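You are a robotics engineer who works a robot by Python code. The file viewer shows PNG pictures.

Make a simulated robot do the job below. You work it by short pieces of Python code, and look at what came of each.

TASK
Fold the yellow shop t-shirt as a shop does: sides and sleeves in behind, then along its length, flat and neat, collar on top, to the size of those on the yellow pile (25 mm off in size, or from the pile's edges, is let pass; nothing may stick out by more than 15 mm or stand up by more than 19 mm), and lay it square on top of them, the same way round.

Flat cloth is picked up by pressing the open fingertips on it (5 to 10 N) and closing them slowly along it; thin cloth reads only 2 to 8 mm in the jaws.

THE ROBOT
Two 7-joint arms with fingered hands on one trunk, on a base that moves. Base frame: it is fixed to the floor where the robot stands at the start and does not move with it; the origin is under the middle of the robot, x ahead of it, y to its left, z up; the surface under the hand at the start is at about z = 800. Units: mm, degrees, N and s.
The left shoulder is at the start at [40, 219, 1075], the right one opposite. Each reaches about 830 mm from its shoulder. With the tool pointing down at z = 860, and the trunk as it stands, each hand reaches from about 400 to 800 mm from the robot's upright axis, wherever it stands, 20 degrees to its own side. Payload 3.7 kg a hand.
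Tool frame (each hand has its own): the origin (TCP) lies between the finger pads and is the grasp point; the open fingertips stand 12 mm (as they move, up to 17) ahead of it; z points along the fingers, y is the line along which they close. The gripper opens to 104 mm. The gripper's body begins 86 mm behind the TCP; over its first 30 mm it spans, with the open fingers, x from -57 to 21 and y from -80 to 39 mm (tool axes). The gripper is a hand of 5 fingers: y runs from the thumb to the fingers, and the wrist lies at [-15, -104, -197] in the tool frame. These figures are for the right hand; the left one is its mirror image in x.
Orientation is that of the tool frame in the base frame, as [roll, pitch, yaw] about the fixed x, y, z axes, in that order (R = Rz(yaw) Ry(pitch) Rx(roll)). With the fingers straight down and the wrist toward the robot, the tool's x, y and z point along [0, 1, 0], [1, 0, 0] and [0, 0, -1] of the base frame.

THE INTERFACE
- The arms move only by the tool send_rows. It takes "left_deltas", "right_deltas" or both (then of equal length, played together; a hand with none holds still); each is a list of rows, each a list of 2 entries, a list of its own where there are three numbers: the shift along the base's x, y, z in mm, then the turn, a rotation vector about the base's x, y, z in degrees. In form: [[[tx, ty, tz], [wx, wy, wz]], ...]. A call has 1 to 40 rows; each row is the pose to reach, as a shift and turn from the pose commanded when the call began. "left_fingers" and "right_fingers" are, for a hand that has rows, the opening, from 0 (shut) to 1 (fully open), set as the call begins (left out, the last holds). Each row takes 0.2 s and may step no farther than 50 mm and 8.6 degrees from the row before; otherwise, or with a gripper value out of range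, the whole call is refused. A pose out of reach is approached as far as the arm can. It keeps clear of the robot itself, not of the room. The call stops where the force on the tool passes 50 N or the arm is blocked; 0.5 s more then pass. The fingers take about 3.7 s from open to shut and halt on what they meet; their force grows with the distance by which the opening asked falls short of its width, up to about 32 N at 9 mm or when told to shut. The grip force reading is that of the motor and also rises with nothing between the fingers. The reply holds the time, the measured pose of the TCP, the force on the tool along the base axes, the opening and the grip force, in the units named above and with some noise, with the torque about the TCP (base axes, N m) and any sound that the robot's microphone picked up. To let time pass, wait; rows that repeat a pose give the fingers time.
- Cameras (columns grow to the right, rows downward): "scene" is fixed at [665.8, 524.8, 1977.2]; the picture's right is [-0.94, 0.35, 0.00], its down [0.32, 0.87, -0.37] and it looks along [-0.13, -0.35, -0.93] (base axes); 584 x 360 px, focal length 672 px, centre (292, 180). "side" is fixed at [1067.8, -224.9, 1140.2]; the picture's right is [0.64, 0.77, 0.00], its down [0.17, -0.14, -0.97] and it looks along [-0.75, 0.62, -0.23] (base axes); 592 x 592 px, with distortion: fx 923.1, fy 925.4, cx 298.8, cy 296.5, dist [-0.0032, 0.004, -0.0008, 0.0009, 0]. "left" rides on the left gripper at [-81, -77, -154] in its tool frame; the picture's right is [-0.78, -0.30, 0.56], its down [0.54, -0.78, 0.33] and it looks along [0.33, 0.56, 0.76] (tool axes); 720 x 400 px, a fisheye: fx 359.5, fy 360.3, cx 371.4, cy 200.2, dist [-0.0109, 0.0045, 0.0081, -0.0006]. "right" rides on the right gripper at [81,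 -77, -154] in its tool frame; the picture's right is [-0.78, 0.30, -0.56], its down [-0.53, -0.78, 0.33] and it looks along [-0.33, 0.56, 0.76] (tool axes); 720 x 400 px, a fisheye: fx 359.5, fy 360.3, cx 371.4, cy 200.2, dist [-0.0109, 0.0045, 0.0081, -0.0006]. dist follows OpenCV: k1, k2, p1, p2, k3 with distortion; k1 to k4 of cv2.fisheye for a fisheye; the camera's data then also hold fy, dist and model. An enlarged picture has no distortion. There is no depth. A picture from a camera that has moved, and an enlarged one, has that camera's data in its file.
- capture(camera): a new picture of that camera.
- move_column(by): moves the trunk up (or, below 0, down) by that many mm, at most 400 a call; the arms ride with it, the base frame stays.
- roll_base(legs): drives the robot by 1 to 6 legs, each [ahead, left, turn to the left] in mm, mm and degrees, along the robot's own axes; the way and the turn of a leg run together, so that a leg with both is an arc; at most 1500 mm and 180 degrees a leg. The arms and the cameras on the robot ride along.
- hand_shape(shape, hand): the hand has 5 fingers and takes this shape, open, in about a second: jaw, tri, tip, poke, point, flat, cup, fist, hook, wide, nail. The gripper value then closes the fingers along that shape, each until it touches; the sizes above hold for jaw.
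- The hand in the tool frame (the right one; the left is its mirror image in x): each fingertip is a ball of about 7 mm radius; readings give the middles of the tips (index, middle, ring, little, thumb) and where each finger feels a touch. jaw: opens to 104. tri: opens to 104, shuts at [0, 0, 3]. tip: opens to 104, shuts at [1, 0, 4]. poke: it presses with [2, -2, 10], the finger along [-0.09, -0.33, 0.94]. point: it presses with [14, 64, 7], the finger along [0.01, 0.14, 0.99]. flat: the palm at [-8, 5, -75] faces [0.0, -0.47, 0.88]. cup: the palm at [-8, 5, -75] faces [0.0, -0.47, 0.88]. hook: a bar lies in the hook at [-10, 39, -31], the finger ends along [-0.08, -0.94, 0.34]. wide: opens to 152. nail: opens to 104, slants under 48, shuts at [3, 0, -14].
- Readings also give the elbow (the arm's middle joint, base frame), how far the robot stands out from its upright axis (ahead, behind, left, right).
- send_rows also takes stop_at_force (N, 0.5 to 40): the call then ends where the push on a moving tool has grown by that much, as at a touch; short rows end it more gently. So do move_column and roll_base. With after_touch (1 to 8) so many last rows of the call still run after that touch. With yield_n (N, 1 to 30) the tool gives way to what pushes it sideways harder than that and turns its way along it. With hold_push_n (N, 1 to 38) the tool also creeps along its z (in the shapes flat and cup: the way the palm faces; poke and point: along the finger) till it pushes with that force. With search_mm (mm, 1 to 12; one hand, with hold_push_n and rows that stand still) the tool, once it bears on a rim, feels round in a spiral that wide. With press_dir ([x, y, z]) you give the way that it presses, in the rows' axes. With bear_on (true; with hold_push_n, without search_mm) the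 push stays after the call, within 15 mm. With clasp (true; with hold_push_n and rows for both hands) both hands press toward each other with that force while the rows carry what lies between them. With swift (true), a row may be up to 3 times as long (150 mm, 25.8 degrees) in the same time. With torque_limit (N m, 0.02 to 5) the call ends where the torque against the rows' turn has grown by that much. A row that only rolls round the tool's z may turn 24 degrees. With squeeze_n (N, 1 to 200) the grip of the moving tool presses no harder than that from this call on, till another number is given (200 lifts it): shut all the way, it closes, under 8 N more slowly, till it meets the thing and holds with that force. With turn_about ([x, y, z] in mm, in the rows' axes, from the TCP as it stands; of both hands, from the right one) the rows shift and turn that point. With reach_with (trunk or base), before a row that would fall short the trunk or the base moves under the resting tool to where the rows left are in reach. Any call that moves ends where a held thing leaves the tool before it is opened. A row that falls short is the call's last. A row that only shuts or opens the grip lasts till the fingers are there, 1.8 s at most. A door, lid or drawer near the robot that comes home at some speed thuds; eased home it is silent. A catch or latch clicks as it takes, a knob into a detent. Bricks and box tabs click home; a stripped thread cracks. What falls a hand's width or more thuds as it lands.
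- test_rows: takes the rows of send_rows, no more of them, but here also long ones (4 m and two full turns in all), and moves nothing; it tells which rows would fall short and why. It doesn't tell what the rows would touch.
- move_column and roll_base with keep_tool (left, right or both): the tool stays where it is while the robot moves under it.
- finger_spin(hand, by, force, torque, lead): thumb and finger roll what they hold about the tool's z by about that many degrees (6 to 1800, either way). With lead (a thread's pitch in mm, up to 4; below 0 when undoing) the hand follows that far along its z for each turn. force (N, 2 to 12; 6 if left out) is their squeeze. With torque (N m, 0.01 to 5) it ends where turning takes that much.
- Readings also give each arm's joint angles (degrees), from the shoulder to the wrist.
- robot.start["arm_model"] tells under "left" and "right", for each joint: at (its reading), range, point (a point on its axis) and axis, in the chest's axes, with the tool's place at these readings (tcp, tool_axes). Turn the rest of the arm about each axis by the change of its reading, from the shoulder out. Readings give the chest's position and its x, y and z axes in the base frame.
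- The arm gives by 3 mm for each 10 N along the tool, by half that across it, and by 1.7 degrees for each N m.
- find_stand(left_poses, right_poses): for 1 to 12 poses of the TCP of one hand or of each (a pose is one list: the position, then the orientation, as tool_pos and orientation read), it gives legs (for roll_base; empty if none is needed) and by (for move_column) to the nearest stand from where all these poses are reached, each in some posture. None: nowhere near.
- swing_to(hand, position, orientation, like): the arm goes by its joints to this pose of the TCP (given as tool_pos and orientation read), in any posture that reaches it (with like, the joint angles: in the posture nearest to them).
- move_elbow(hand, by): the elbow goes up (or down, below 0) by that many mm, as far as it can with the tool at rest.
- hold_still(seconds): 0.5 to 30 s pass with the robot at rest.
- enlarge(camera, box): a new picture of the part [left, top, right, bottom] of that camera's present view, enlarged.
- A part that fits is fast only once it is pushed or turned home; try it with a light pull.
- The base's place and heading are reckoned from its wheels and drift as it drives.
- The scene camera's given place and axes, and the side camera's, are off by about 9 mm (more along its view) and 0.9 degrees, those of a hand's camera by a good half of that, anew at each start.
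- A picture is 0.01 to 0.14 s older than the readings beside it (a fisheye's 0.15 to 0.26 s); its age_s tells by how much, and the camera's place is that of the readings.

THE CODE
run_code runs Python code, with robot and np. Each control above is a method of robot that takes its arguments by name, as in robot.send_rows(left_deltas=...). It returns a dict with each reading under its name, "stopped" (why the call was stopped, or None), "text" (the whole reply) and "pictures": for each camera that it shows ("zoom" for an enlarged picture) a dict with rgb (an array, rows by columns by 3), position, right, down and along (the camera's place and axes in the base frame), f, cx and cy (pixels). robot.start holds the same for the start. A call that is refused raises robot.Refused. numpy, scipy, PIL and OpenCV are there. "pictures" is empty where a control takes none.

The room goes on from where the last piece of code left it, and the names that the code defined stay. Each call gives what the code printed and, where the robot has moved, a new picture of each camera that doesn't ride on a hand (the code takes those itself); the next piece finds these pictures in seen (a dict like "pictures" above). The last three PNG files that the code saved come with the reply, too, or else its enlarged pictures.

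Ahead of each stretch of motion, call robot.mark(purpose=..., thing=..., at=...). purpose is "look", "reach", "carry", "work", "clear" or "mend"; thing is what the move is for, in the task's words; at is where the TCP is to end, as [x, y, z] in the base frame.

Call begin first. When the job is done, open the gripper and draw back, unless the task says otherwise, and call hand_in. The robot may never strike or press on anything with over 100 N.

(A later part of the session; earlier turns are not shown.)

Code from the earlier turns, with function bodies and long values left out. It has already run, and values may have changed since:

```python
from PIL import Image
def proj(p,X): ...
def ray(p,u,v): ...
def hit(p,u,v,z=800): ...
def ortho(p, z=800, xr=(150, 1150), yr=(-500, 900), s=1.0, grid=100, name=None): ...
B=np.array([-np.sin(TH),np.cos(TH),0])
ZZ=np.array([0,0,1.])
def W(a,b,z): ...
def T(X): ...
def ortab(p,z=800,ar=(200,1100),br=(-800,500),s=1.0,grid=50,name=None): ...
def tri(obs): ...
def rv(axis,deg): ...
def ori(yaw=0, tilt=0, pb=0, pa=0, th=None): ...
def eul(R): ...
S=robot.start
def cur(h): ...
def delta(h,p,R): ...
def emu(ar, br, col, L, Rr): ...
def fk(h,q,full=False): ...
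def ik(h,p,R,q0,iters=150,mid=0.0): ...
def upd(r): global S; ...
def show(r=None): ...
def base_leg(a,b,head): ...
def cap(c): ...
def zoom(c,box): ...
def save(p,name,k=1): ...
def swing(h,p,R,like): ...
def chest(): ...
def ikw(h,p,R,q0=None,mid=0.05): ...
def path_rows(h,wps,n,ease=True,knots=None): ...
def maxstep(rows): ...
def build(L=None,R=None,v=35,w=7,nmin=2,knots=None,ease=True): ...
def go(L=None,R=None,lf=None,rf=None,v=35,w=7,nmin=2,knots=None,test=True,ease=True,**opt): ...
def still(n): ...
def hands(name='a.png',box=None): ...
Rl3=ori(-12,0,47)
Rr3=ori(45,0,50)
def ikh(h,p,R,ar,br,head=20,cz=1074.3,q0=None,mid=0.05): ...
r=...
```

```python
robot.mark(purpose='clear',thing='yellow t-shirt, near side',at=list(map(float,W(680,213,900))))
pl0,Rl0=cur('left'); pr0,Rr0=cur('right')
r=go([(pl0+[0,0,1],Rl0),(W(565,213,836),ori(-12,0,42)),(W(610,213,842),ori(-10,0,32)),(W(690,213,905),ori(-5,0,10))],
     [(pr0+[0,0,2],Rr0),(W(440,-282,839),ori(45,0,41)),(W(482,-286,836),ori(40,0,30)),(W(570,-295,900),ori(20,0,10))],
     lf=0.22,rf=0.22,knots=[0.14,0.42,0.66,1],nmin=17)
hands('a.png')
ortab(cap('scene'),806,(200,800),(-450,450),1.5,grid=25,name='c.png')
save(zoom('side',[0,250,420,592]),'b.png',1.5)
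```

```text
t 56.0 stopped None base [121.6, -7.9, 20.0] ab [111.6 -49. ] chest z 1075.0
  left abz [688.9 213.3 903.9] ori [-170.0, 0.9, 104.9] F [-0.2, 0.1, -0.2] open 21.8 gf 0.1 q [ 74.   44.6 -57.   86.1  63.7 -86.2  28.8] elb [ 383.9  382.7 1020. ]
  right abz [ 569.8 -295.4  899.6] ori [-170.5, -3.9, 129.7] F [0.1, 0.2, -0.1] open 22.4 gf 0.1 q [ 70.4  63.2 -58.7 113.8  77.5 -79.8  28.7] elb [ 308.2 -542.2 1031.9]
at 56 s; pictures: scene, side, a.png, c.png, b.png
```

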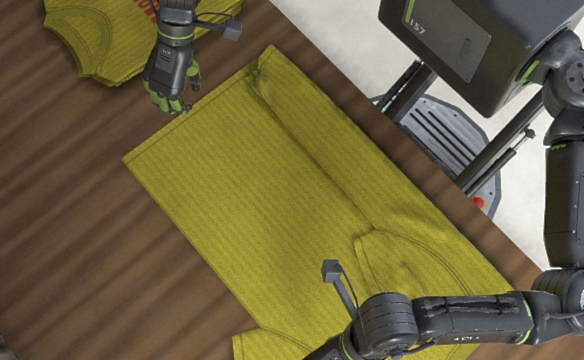

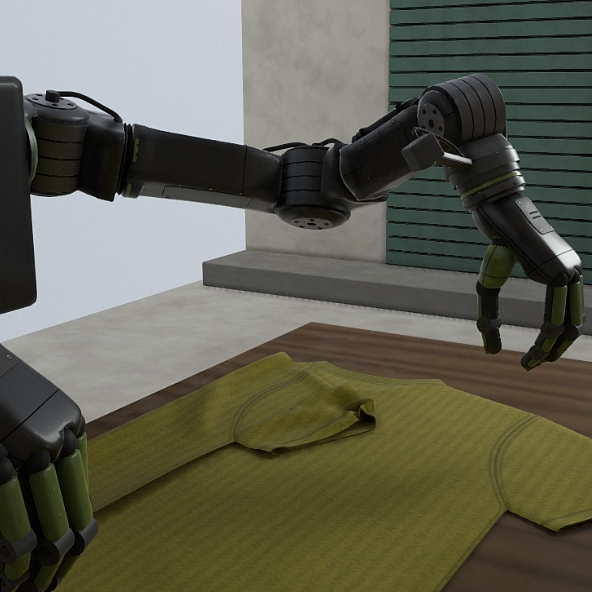

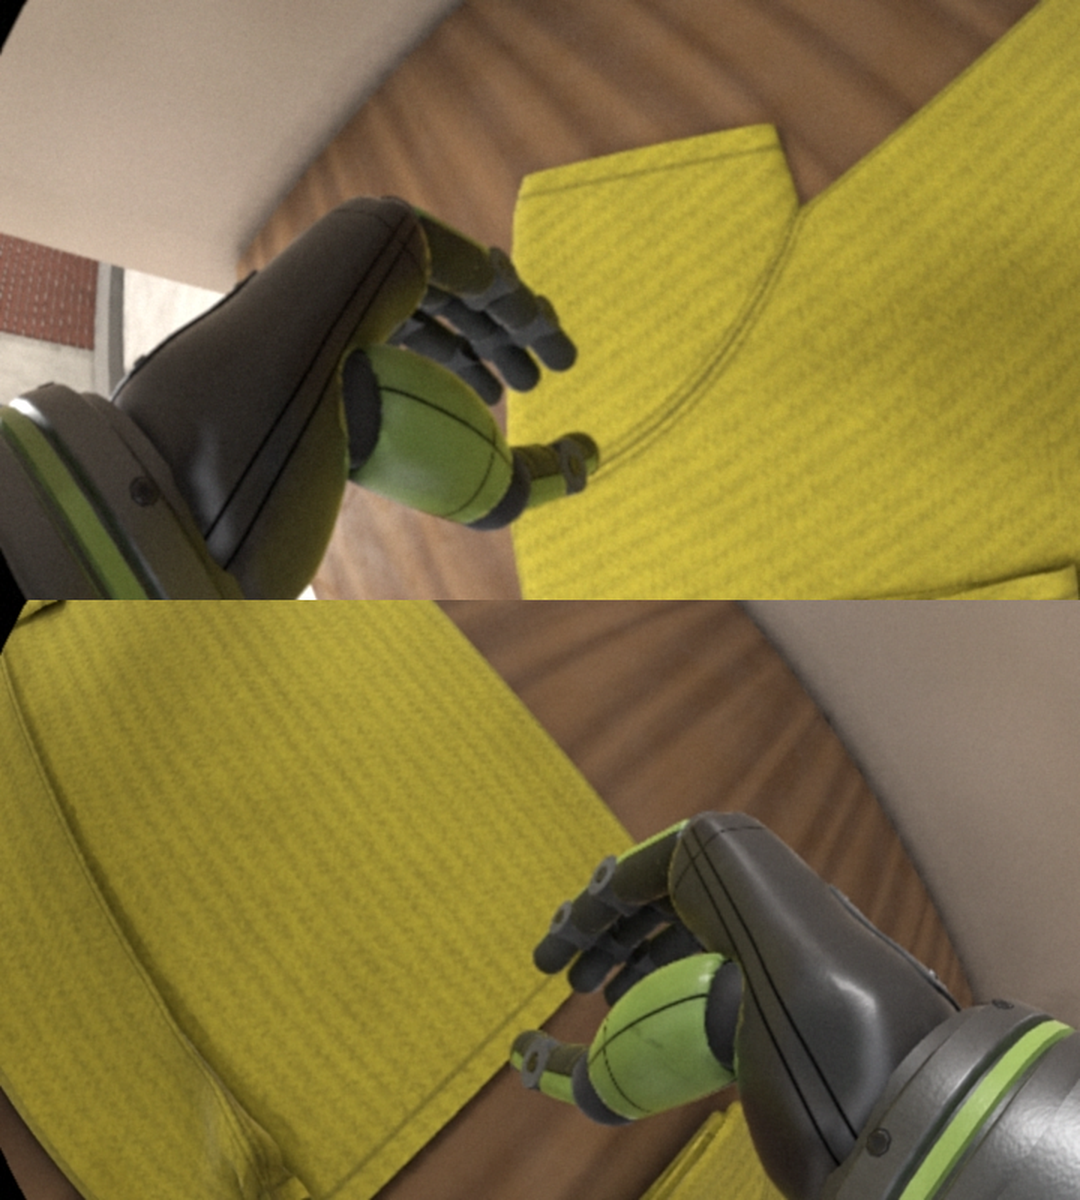

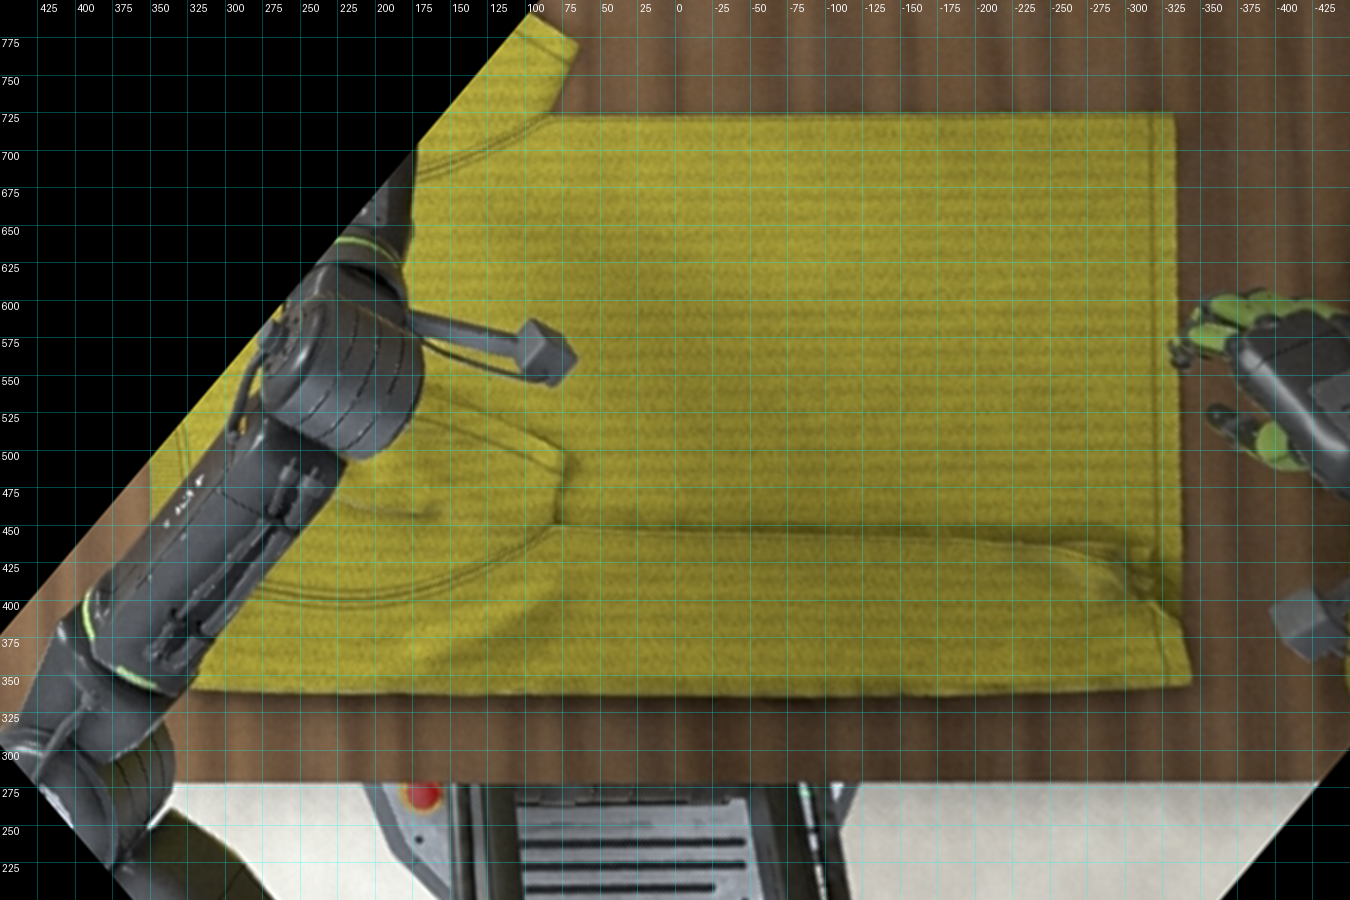

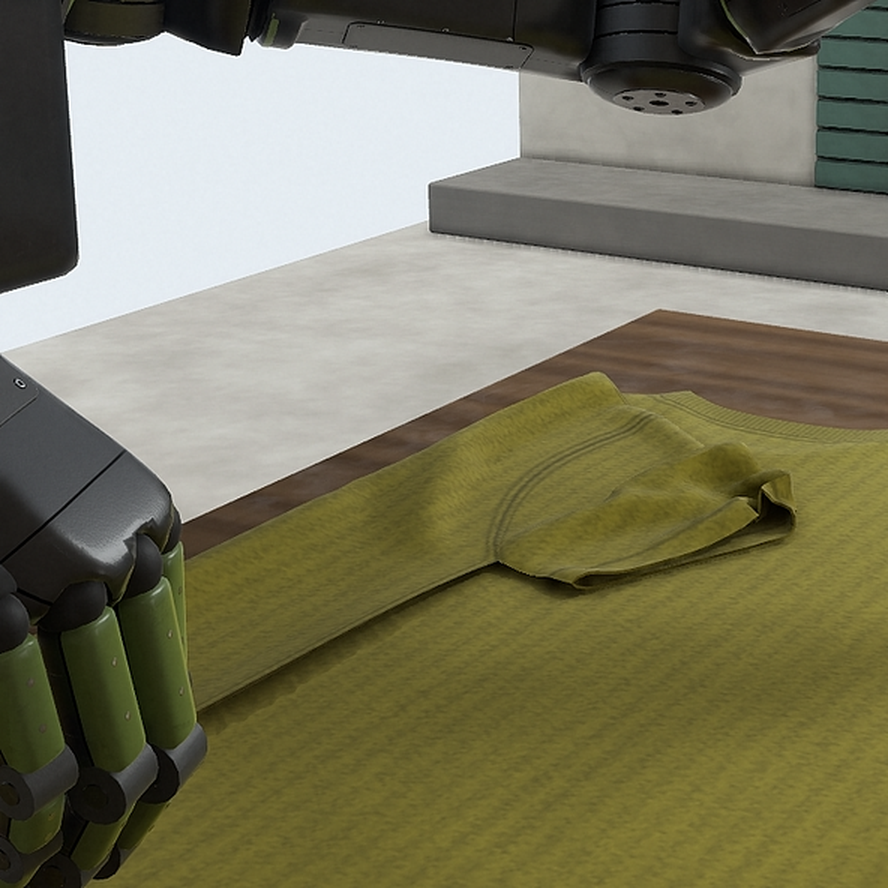

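```python
zs=zoom('side',[270,340,400,470]); save(zs,'a.png',1.5)
zc=zoom('scene',[220,35,340,115]); save(zc,'b.png',2)
zr=zoom('right',[90,330,290,400]); zl=zoom('left',[440,350,720,400])
Image.fromarray(np.hstack([zl['rgb'],zr['rgb']])).save('c.png')
```

```text
at 56 s; pictures: a.png, b.png, c.png
```

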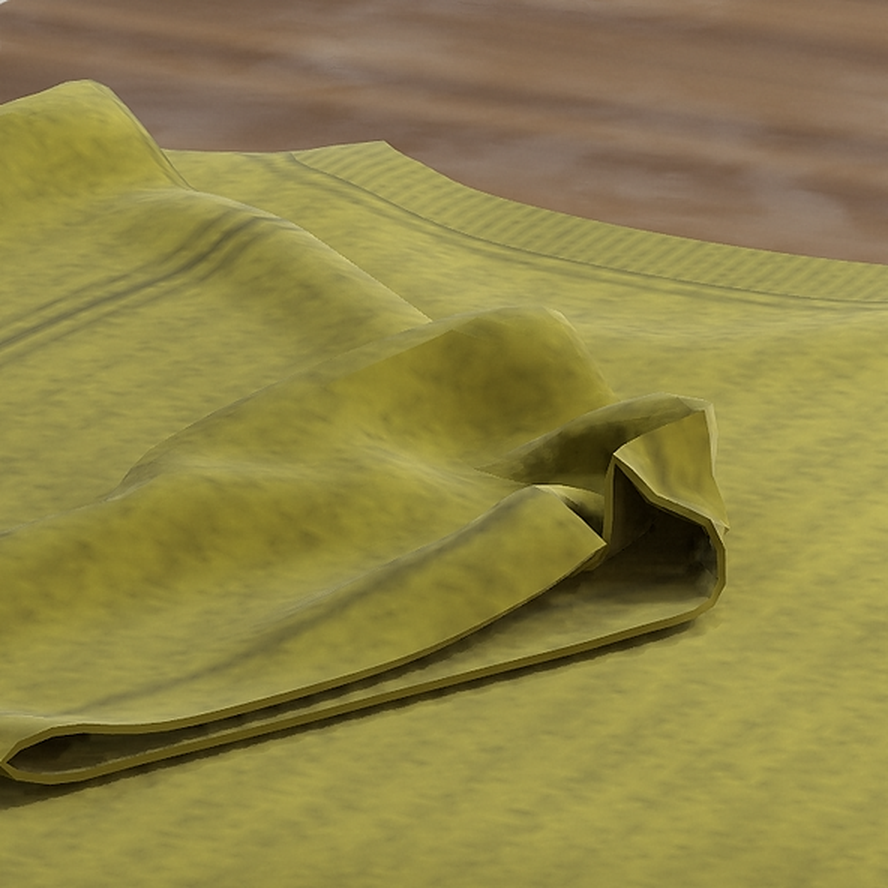

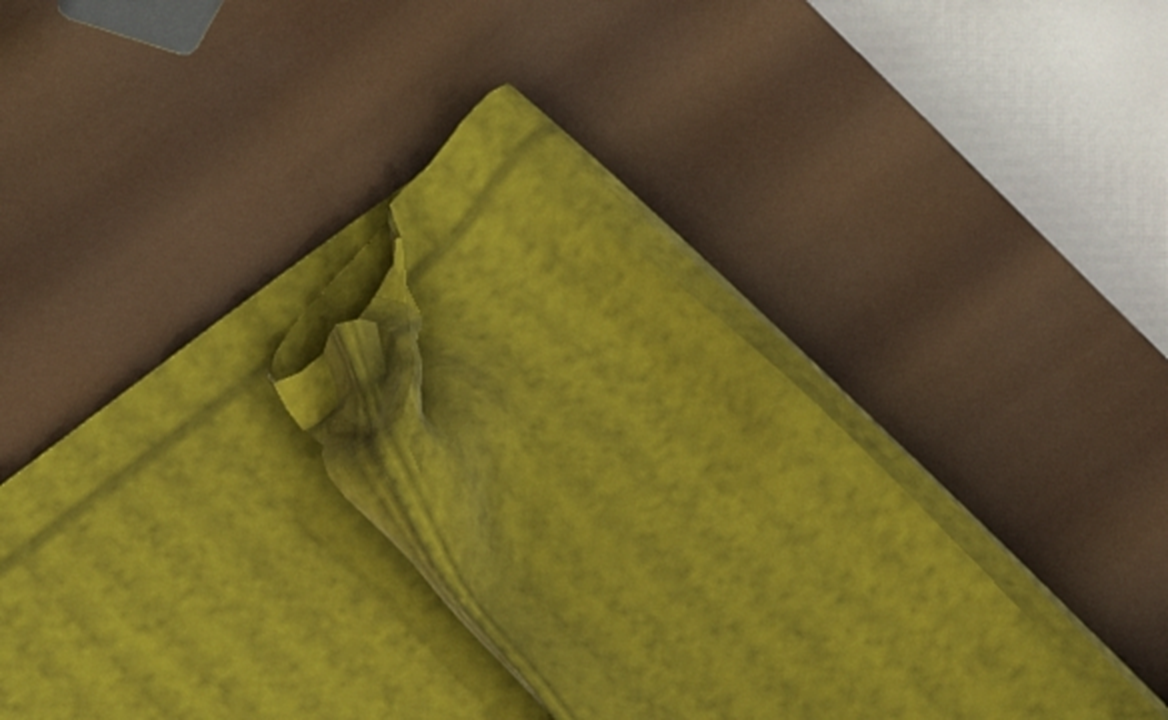

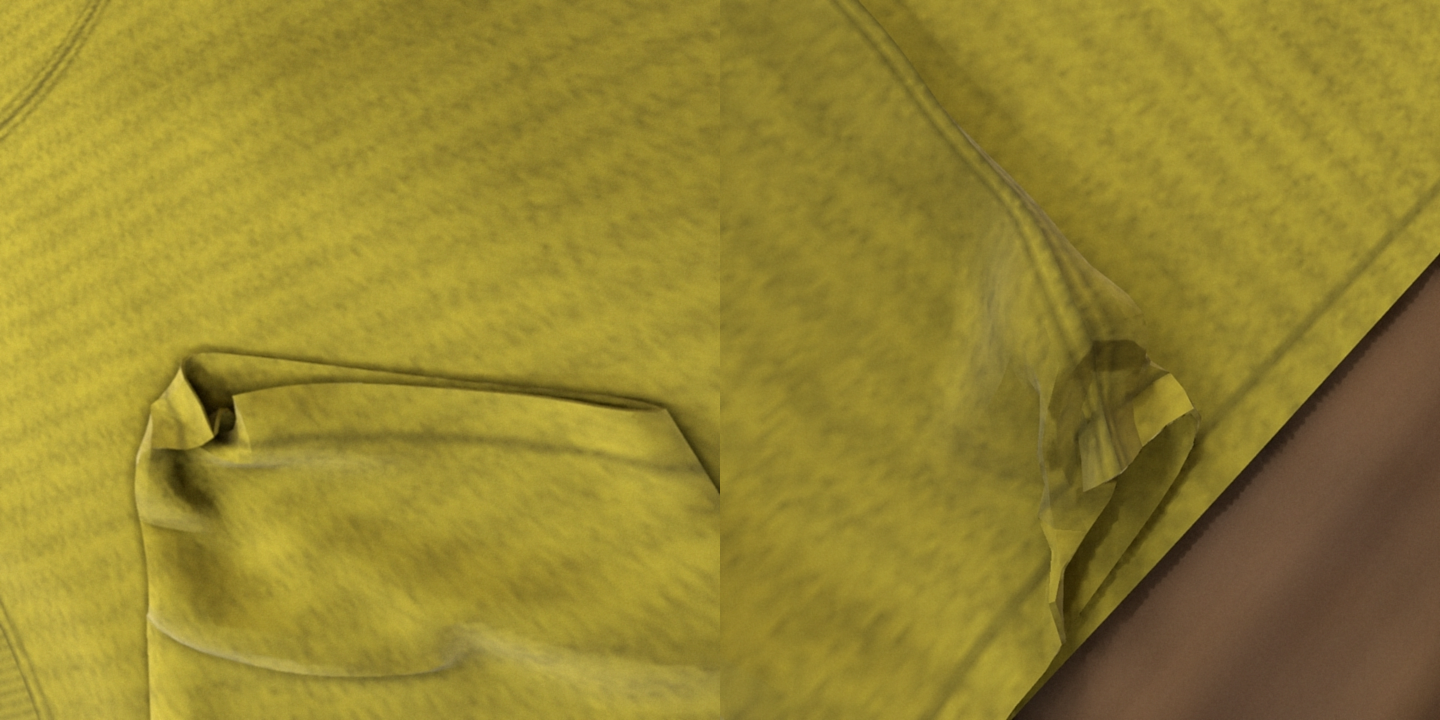

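```python
L1=zoom('left',[250,20,600,300])
ortab(L1,803,(650,950),(30,350),3,grid=25,name='a.png')
robot.mark(purpose='reach',thing='yellow t-shirt, far sleeve and hem corner',at=list(map(float,W(828,210,814))))
RlF=ori(10); RrF=ori(-8)
r=go([(W(822,210,858),RlF)],[(W(698,-292,858),RrF)],lf=0.36,rf=0.36,v=30)
L1=zoom('left',[250,80,550,380]); R1=zoom('right',[193,80,493,380])
im=np.hstack([np.array(ortab(L1,803,(740,920),(120,280),4.5,grid=20)),np.array(ortab(R1,803,(600,780),(-370,-210),4.5,grid=20))]); Image.fromarray(im).save('b.png')
```

```text
t 57.6 stopped None base [121.7, -7.9, 20.0] ab [111.7 -49. ] chest z 1075.1
  left abz [822.5 210.3 858.4] ori [-179.9, -0.2, 120.1] F [0.0, -0.1, -0.2] open 35.6 gf 0.0 q [ 75.8  26.3 -60.3  53.8  45.6 -69.   33.8] elb [ 438.9  296.9 1014. ]
  right abz [ 698.5 -292.1  858.3] ori [180.0, 0.1, 101.7] F [0.5, 0.0, 0.2] open 35.9 gf 0.0 q [ 70.5  46.7 -65.8  96.5  47.7 -78.8  54.3] elb [ 374.9 -484.4 1006. ]
at 58 s; pictures: scene, side, a.png, b.png
```

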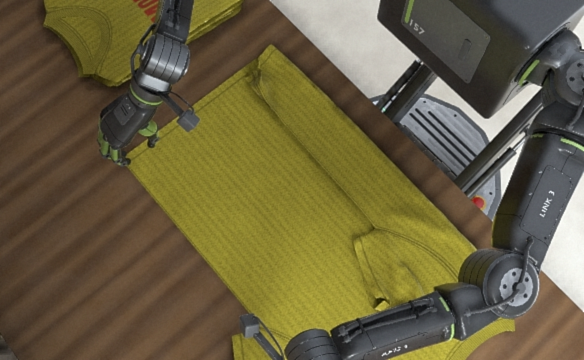

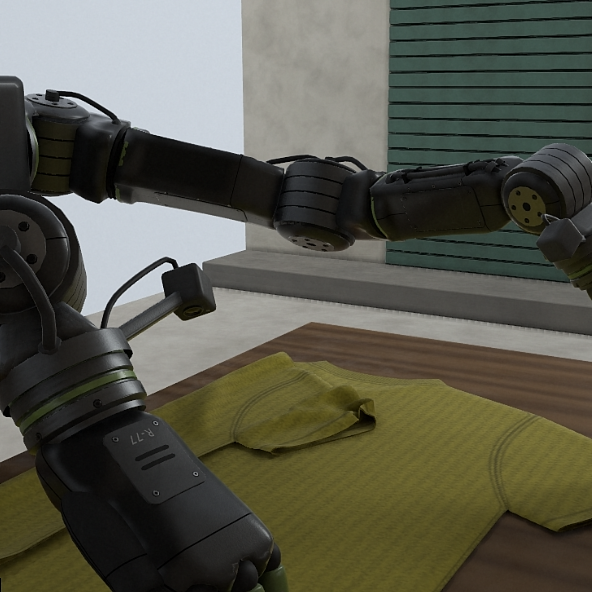

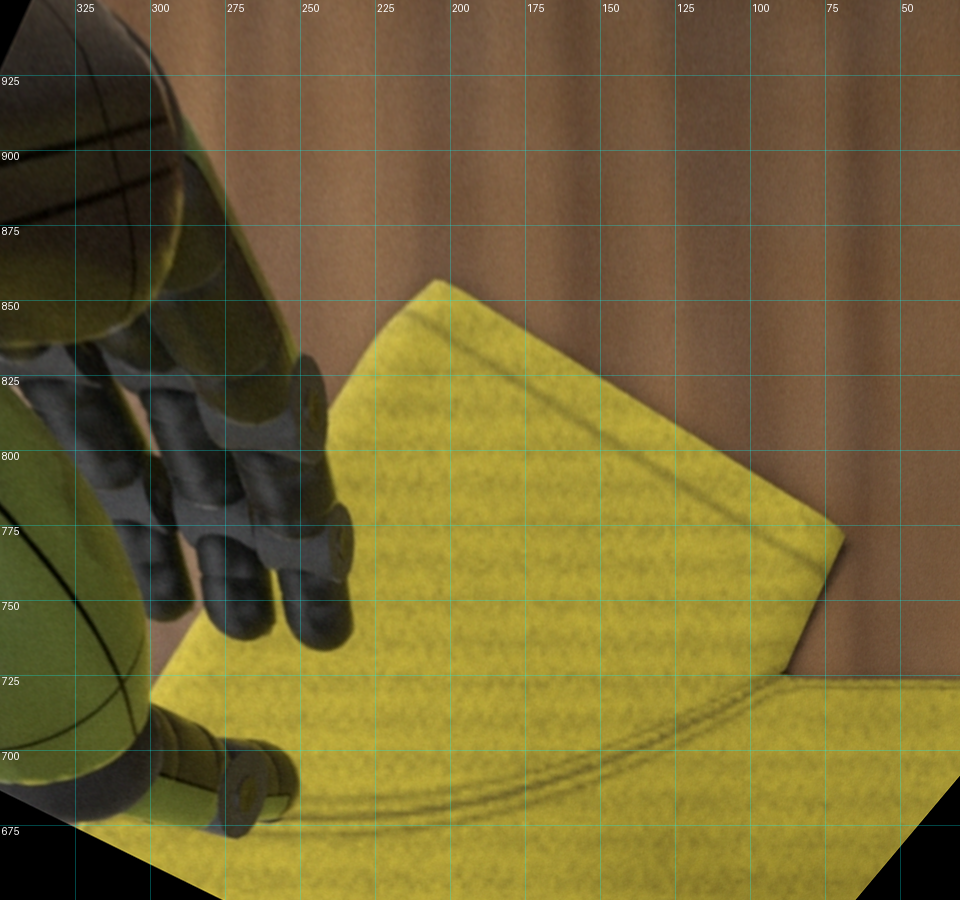

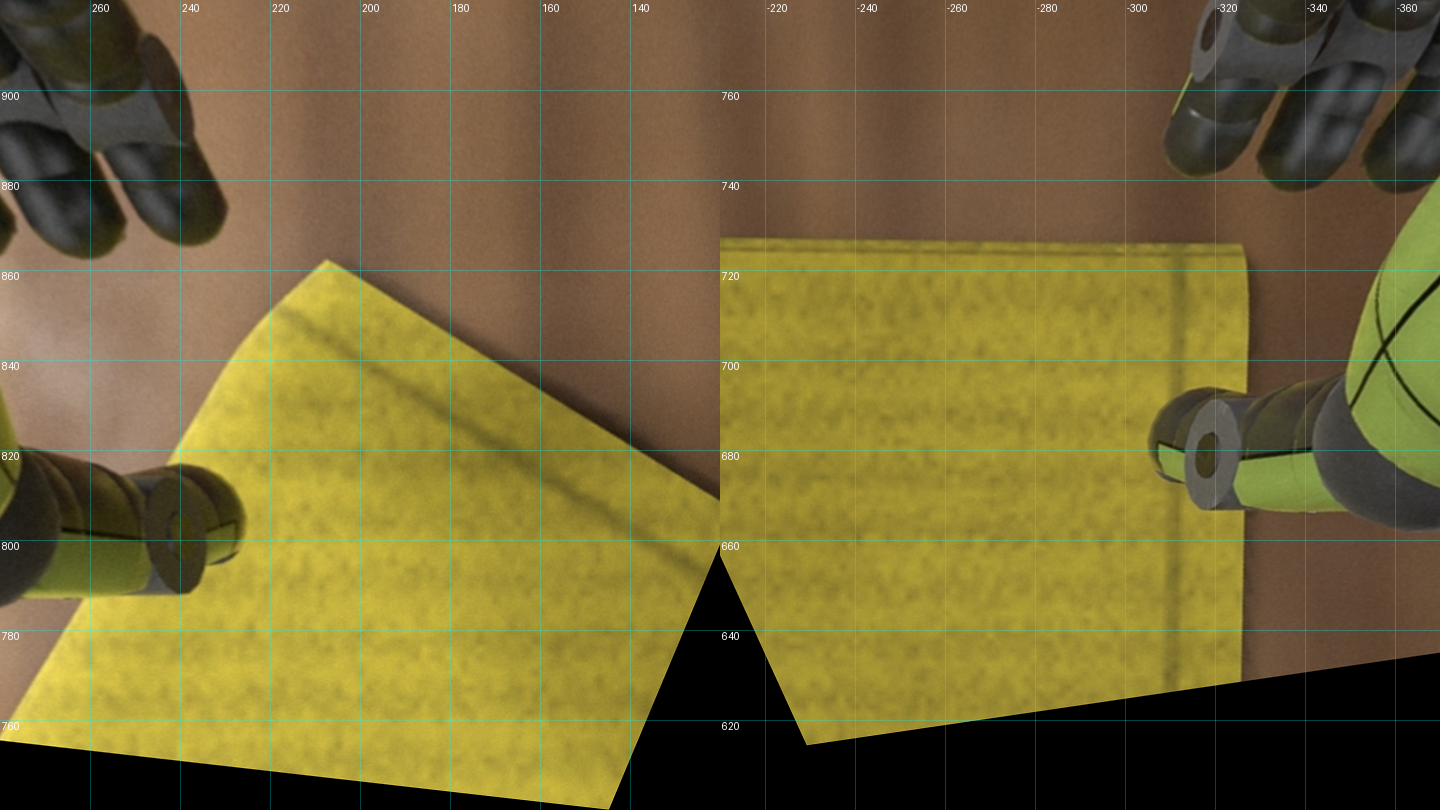

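```python
r=go([(W(821.5,199,828),RlF),(W(821.5,198,820),RlF)],[(W(692,-297,826),RrF),(W(692,-297,818),RrF)],knots=[0.7,1],nmin=5)
r=upd(robot.send_rows(left_deltas=still(6),right_deltas=still(6),hold_push_n=5)); show()
def tips(r=None):
    r=S if r is None else r
    for h in ('left','right'): print('  ',h,'tips',r[h+'_fingertips'],'tq',r[h+'_torque'])
tips(); hands('a.png',[270,150,510,390])
```

```text
t 59.1 stopped None base [121.7, -7.9, 20.0] ab [111.7 -49. ] chest z 1075.1
  left abz [821.5 197.9 820. ] ori [-179.9, -0.2, 120.2] F [0.0, 0.1, 0.1] open 35.6 gf 0.0 q [ 72.2  24.8 -60.9  53.2  43.1 -65.6  36.1] elb [437.1 288.8 995. ]
  right abz [ 691.6 -296.8  817.4] ori [179.9, 0.1, 101.9] F [0.3, -0.2, -0.2] open 35.9 gf 0.1 q [ 65.5  47.9 -66.7  97.2  44.1 -74.4  55.9] elb [ 364.7 -489.4  989. ]
t 60.7 stopped None base [121.6, -7.9, 20.0] ab [111.6 -49. ] chest z 1075.1
  left abz [821.9 197.6 817.7] ori [179.8, 0.0, 120.2] F [-0.8, 0.1, 6.0] open 37.2 gf 0.1 q [ 71.9  24.6 -60.8  52.6  42.9 -64.9  36. ] elb [436.6 288.  992.9]
  right abz [ 692.1 -296.6  813. ] ori [179.8, 0.1, 101.9] F [0.1, -0.1, 5.1] open 36.7 gf 0.0 q [ 64.9  47.7 -66.8  96.7  43.6 -73.7  55.9] elb [ 363.8 -489.   986.9]
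   left tips [[-5.1, 25.0, 3.6], [10.6, 25.3, 4.4], [27.5, 25.8, 2.3], [43.4, 28.1, -13.1], [-0.6, -27.3, 3.2]] tq [-0.05, 0.0, 0.02]
   right tips [[5.4, 27.2, 4.0], [-11.6, 25.9, 4.1], [-26.4, 26.2, 1.2], [-42.5, 27.5, -12.3], [-0.3, -27.1, 2.9]] tq [-0.04, 0.09, 0.0]
at 61 s; pictures: scene, side, a.png
```

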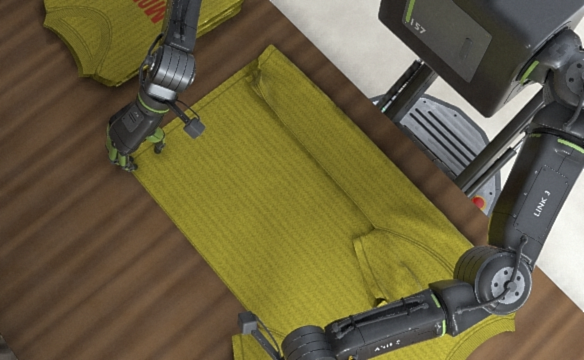

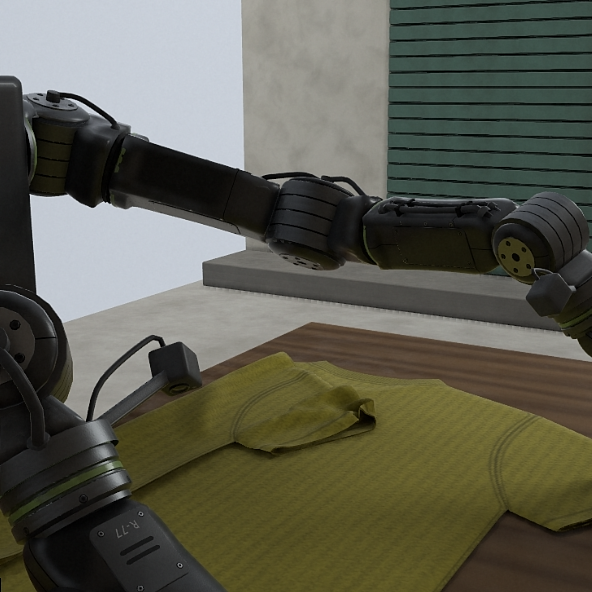

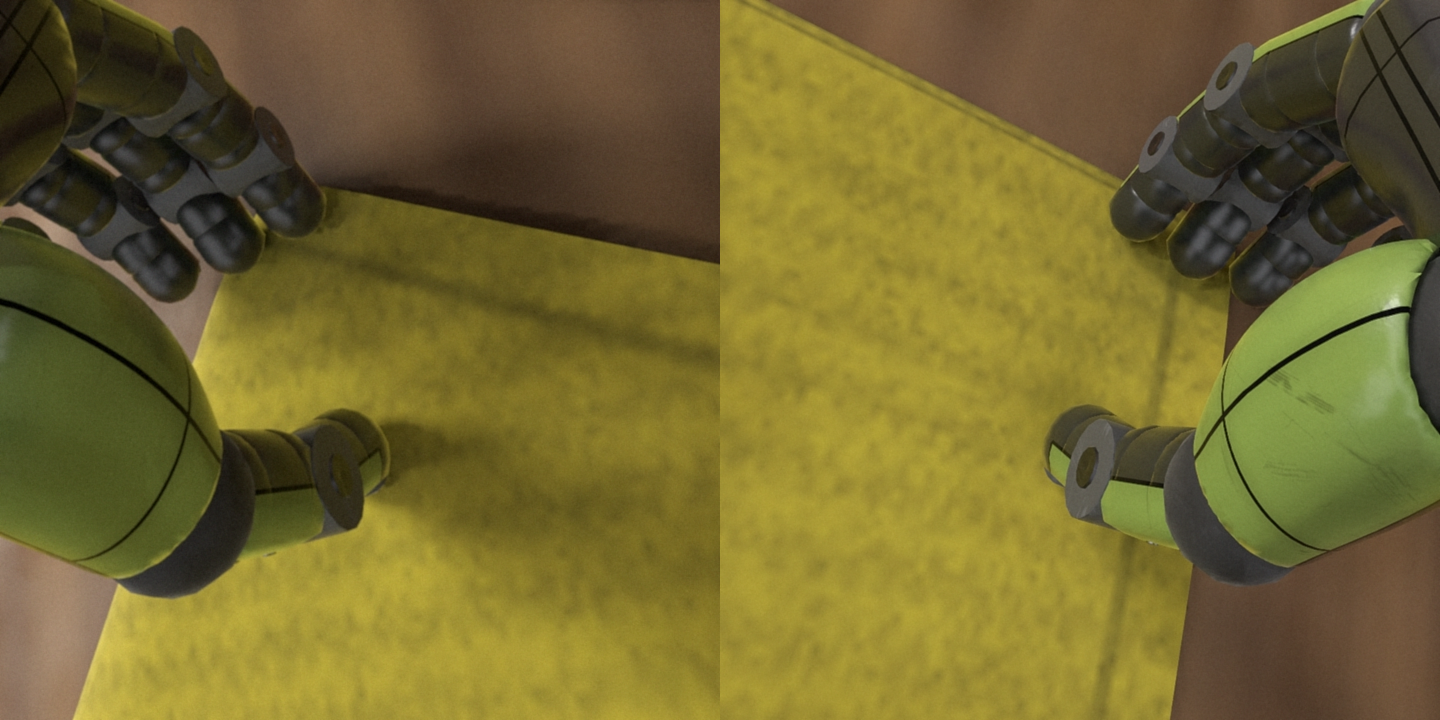

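```python
def shift_rows(vec,n,rot=(0,0,0),extra=0):
    vec=np.asarray(vec,float); rot=np.asarray(rot,float)
    rows=[[list(map(float,vec*(i+1)/n)),list(map(float,rot*min(1,(i+1)/2)))] for i in range(n)]
    return rows+[rows[-1]]*extra
yl=cur('left')[1][:,1]*[1,1,0]; yr=cur('right')[1][:,1]*[1,1,0]
r=upd(robot.send_rows(left_deltas=shift_rows(-13*yl,5,B*0.3,1),right_deltas=shift_rows(-13*yr,5,B*1.0,1),left_fingers=0.1,right_fingers=0.1,hold_push_n=5,squeeze_n=12)); show(); tips()
hands('a.png',[270,150,510,390])
```

```text
t 62.4 stopped None base [121.7, -7.9, 20.0] ab [111.7 -49. ] chest z 1075.1
  left abz [809.3 195.3 816.4] ori [179.9, 0.4, 120.1] F [1.0, 0.4, 5.0] open 9.6 gf 4.2 q [ 70.3  27.  -60.5  58.4  42.5 -66.8  38.5] elb [429.8 301.  987. ]
  right abz [ 680.1 -294.9  812.3] ori [-179.4, 0.1, 102.0] F [1.6, 0.6, 5.3] open 7.8 gf 3.2 q [ 64.4  48.7 -66.6  99.2  44.1 -75.   56.8] elb [ 360.  -493.   986.9]
   left tips [[-6.3, 9.8, 2.4], [11.5, 9.6, 2.8], [26.8, 8.1, 0.2], [42.9, 10.5, -10.9], [-1.5, -5.4, 0.8]] tq [0.0, -0.1, -0.01]
   right tips [[6.9, 9.4, 4.1], [-10.8, 10.1, 2.7], [-26.7, 6.7, 0.2], [-42.8, 9.3, -12.9], [0.2, -7.7, 2.1]] tq [0.02, 0.01, 0.01]
at 63 s; pictures: scene, side, a.png
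```

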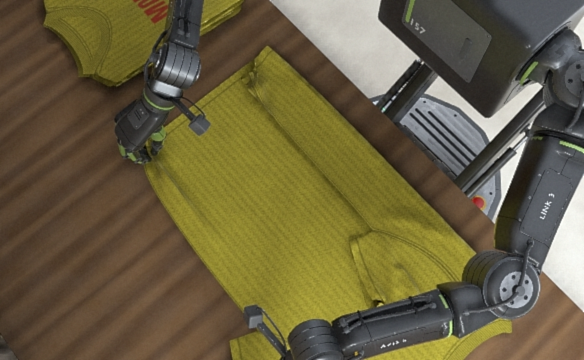

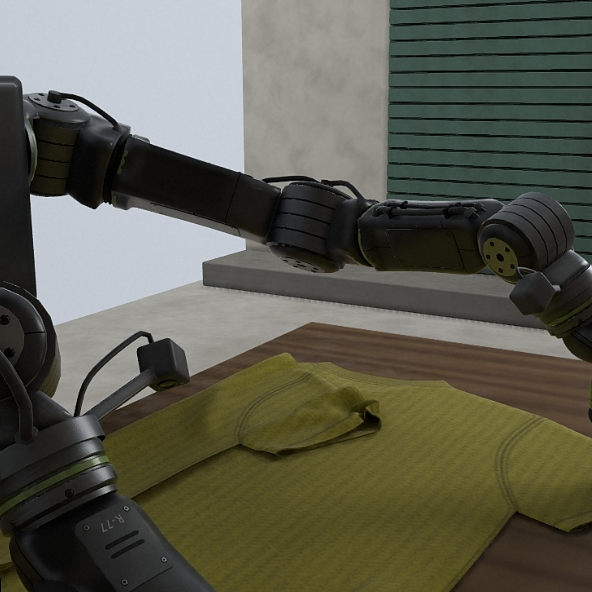

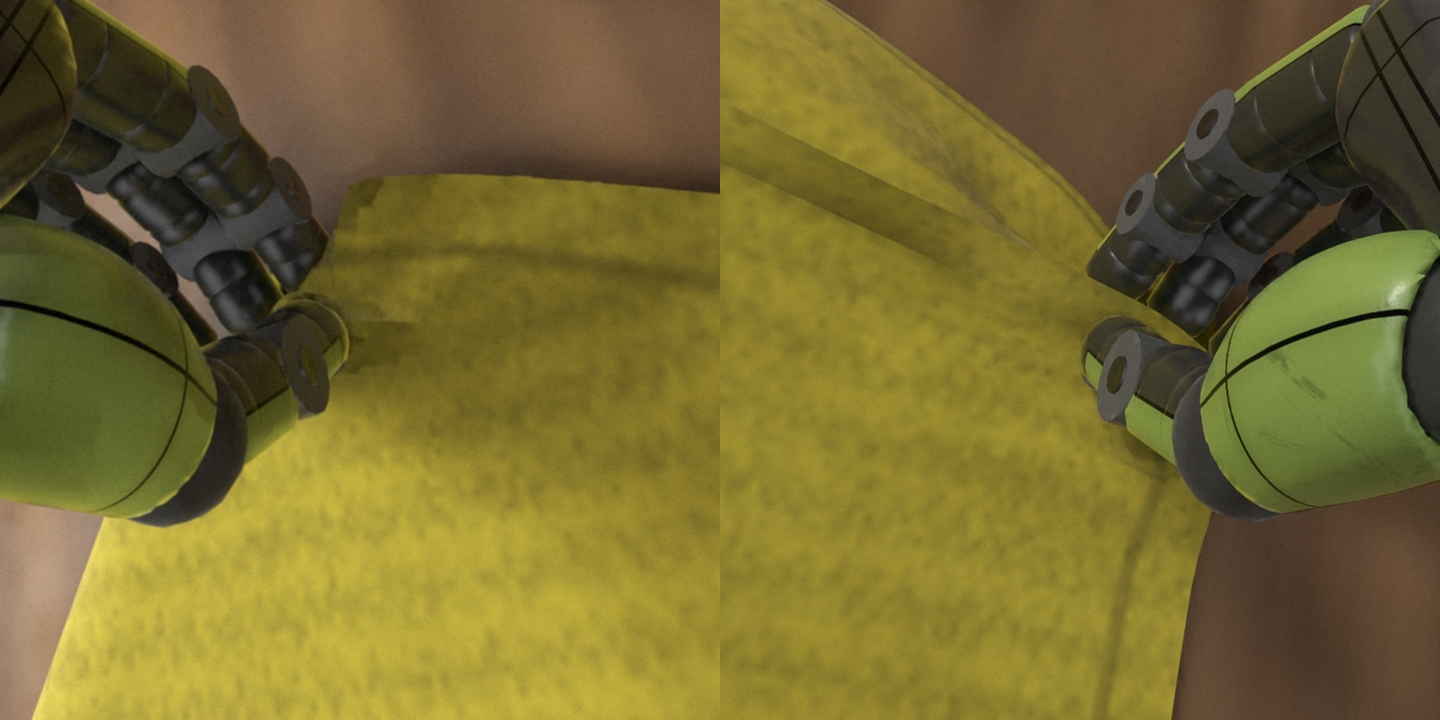

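```python
robot.mark(purpose='work',thing='yellow t-shirt, fold the far side and sleeve in',at=list(map(float,W(430,196,840))))
up=[[[0,0,0.5],[0,0,0]],[[0,0,1.5],[0,0,0]],[[0,0,2],[0,0,0]],[[0,0,2],[0,0,0]]]
r=upd(robot.send_rows(left_deltas=up,right_deltas=up,left_fingers=0,right_fingers=0,squeeze_n=12)); show(); tips()
r=go([(W(782,195,858),ori(10,0,-8))],[(W(665,-295,843),ori(-8,0,-8))],v=18); tips()
hands('a.png',[220,100,560,400])
ortab(cap('scene'),806,(250,850),(-450,450),1.5,grid=25,name='c.png')
```

```text
t 63.9 stopped None base [121.6, -7.9, 20.0] ab [111.6 -49. ] chest z 1075.2
  left abz [809.1 195.  817.5] ori [-179.9, 0.3, 120.1] F [0.0, 0.2, 3.8] open 3.4 gf 12.3 q [ 70.4  27.  -60.5  58.4  42.6 -67.1  38.4] elb [430.1 301.1 987.9]
  right abz [ 679.7 -295.   812.6] ori [-179.1, 0.1, 102.0] F [0.7, 0.8, 2.6] open 4.2 gf 11.8 q [ 64.5  48.7 -66.6  99.2  44.4 -75.2  56.7] elb [ 360.  -493.   986.9]
   left tips [[-6.0, 9.2, 3.7], [11.7, 5.9, 3.0], [26.1, 4.1, -0.1], [43.4, 5.9, -12.5], [-1.5, -5.4, 0.8]] tq [-0.02, -0.07, -0.01]
   right tips [[6.5, 8.1, 4.4], [-10.3, 7.1, 3.0], [-26.8, 3.1, -0.4], [-43.5, 4.8, -12.2], [0.4, -6.8, 2.5]] tq [0.02, 0.03, 0.01]
t 65.2 stopped None base [121.7, -7.9, 20.0] ab [111.7 -49. ] chest z 1075.1
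  left abz [780.8 196.1 855.1] ori [172.3, 1.3, 119.6] F [-0.3, 0.4, -0.8] open 3.4 gf 12.4 q [ 67.2  36.1 -58.9  79.2  37.1 -69.8  47.9] elb [402.5 345.  982. ]
  right abz [ 664.  -295.3  841.4] ori [172.4, -0.7, 102.1] F [0.2, 0.5, 0.0] open 3.4 gf 12.2 q [ 62.7  54.  -65.  110.5  37.2 -74.8  63.2] elb [ 338.  -512.5  990.9]
   left tips [[-6.4, 10.5, 4.2], [10.3, 4.8, 2.8], [27.5, 2.8, -0.1], [43.4, 5.9, -12.5], [-0.2, -4.3, 0.3]] tq [-0.03, -0.12, -0.04]
   right tips [[5.8, 7.0, 4.2], [-11.7, 5.9, 3.6], [-26.8, 3.1, -0.4], [-43.5, 4.8, -12.2], [0.4, -6.8, 2.5]] tq [-0.01, 0.05, 0.0]
at 66 s; pictures: scene, side, a.png, c.png
```

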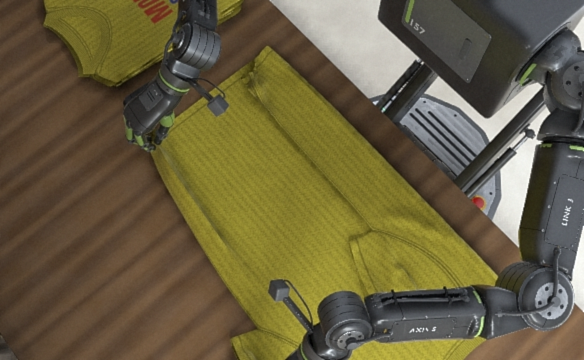

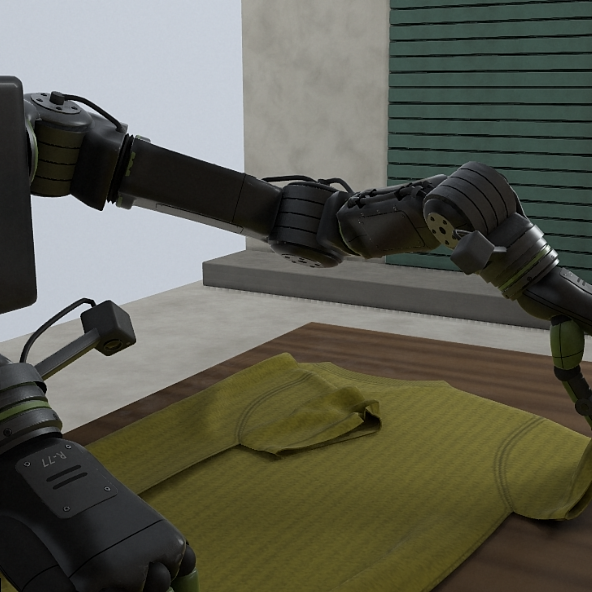

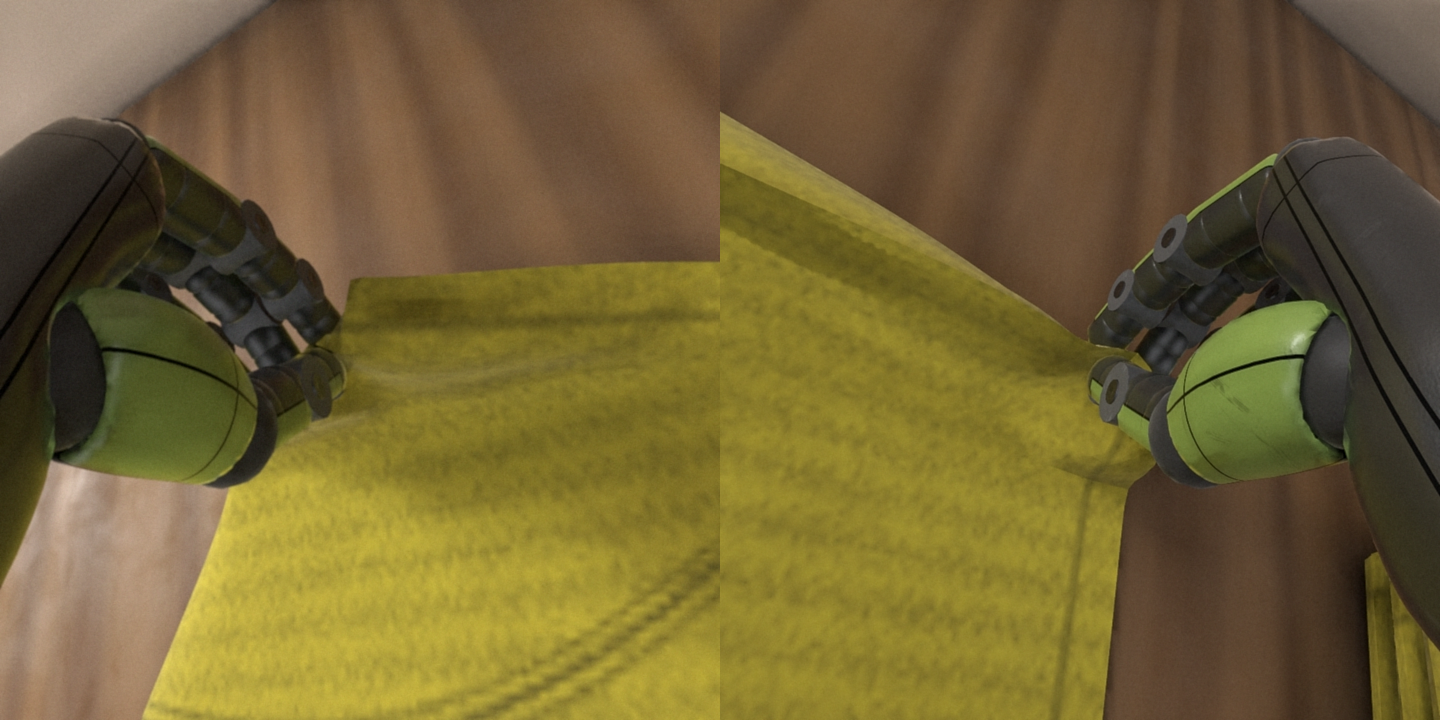

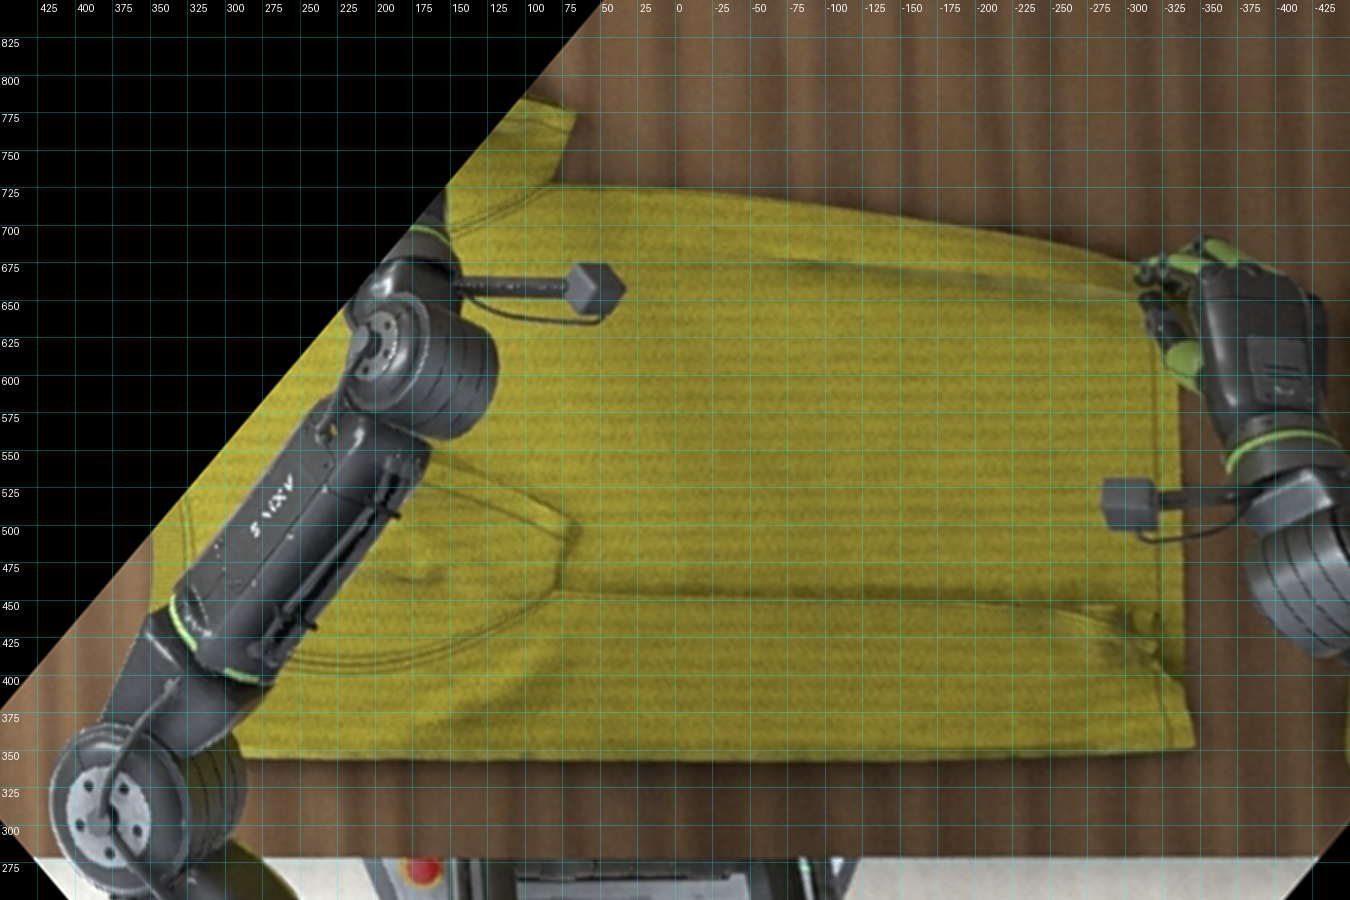

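```python
r=go([(W(745,197,908),ori(10,0,-10)),(W(700,198,955),ori(10,0,-12))],[(W(645,-296,861),ori(-8,0,-15)),(W(622,-297,874),ori(-8,0,-22))],v=22)
if r:
    r=upd(robot.roll_base(legs=[[-175,0,0]],keep_tool='right')); show()
    r=go([(W(480,199,915),ori(10,0,-26)),(W(443,199,858),ori(10,0,-38))],[(W(592,-297,868),ori(-8,0,-36)),(W(572,-297,846),ori(-8,0,-48))],v=22)
hands('a.png')
ortab(cap('scene'),808,(250,750),(-450,450),1.5,grid=25,name='c.png')
```

```text
t 67.8 stopped None base [121.6, -7.9, 20.0] ab [111.6 -49. ] chest z 1074.3
  left abz [700.4 197.6 955.5] ori [168.3, 2.0, 120.1] F [0.0, -0.1, -0.4] open 3.4 gf 12.1 q [ 71.1  46.9 -54.2 104.5  41.3 -85.6  55.3] elb [ 372.5  392.1 1012. ]
  right abz [ 622.1 -296.3  874.1] ori [157.9, -3.2, 102.8] F [0.3, 0.3, 0.3] open 3.4 gf 12.1 q [ 55.7  63.8 -63.  128.7  20.5 -72.7  76.2] elb [ 289.5 -543.8  993.9]
t 71.9 stopped None base [-37.8, -63.6, 20.2] ab [-57.3 -46.8] chest z 1074.9
  left abz [527.4 197.6 954.9] ori [168.4, 2.0, 120.1] F [-0.1, 0.1, -0.5] open 3.4 gf 11.3 q [ 71.   46.9 -54.2 104.5  41.3 -85.6  55.3] elb [ 200.2  392.3 1011.9]
  right abz [ 624.9 -296.3  873.9] ori [158.0, -3.1, 102.8] F [-0.1, 0.3, 0.3] open 3.4 gf 12.1 q [ 67.1  42.3 -65.3  86.1  26.8 -57.1  59.4] elb [ 212.2 -466.6  987.1]
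t 74.1 stopped None base [-37.7, -63.5, 20.2] ab [-57.1 -46.8] chest z 1074.3
  left abz [443.  198.2 857.7] ori [142.8, 6.1, 118.0] F [0.0, 0.0, -0.4] open 3.4 gf 12.2 q [ 38.2  62.9 -60.2 131.7 -10.9 -69.7  89.5] elb [ 86.8 446.1 955. ]
  right abz [ 571.4 -296.2  845.5] ori [132.4, -5.9, 104.6] F [0.1, 0.0, 0.6] open 3.4 gf 11.7 q [ 42.7  49.3 -60.  103.  -24.6 -51.1  94.1] elb [ 138.5 -496.4  919.9]
at 75 s; pictures: scene, side, a.png, c.png
```

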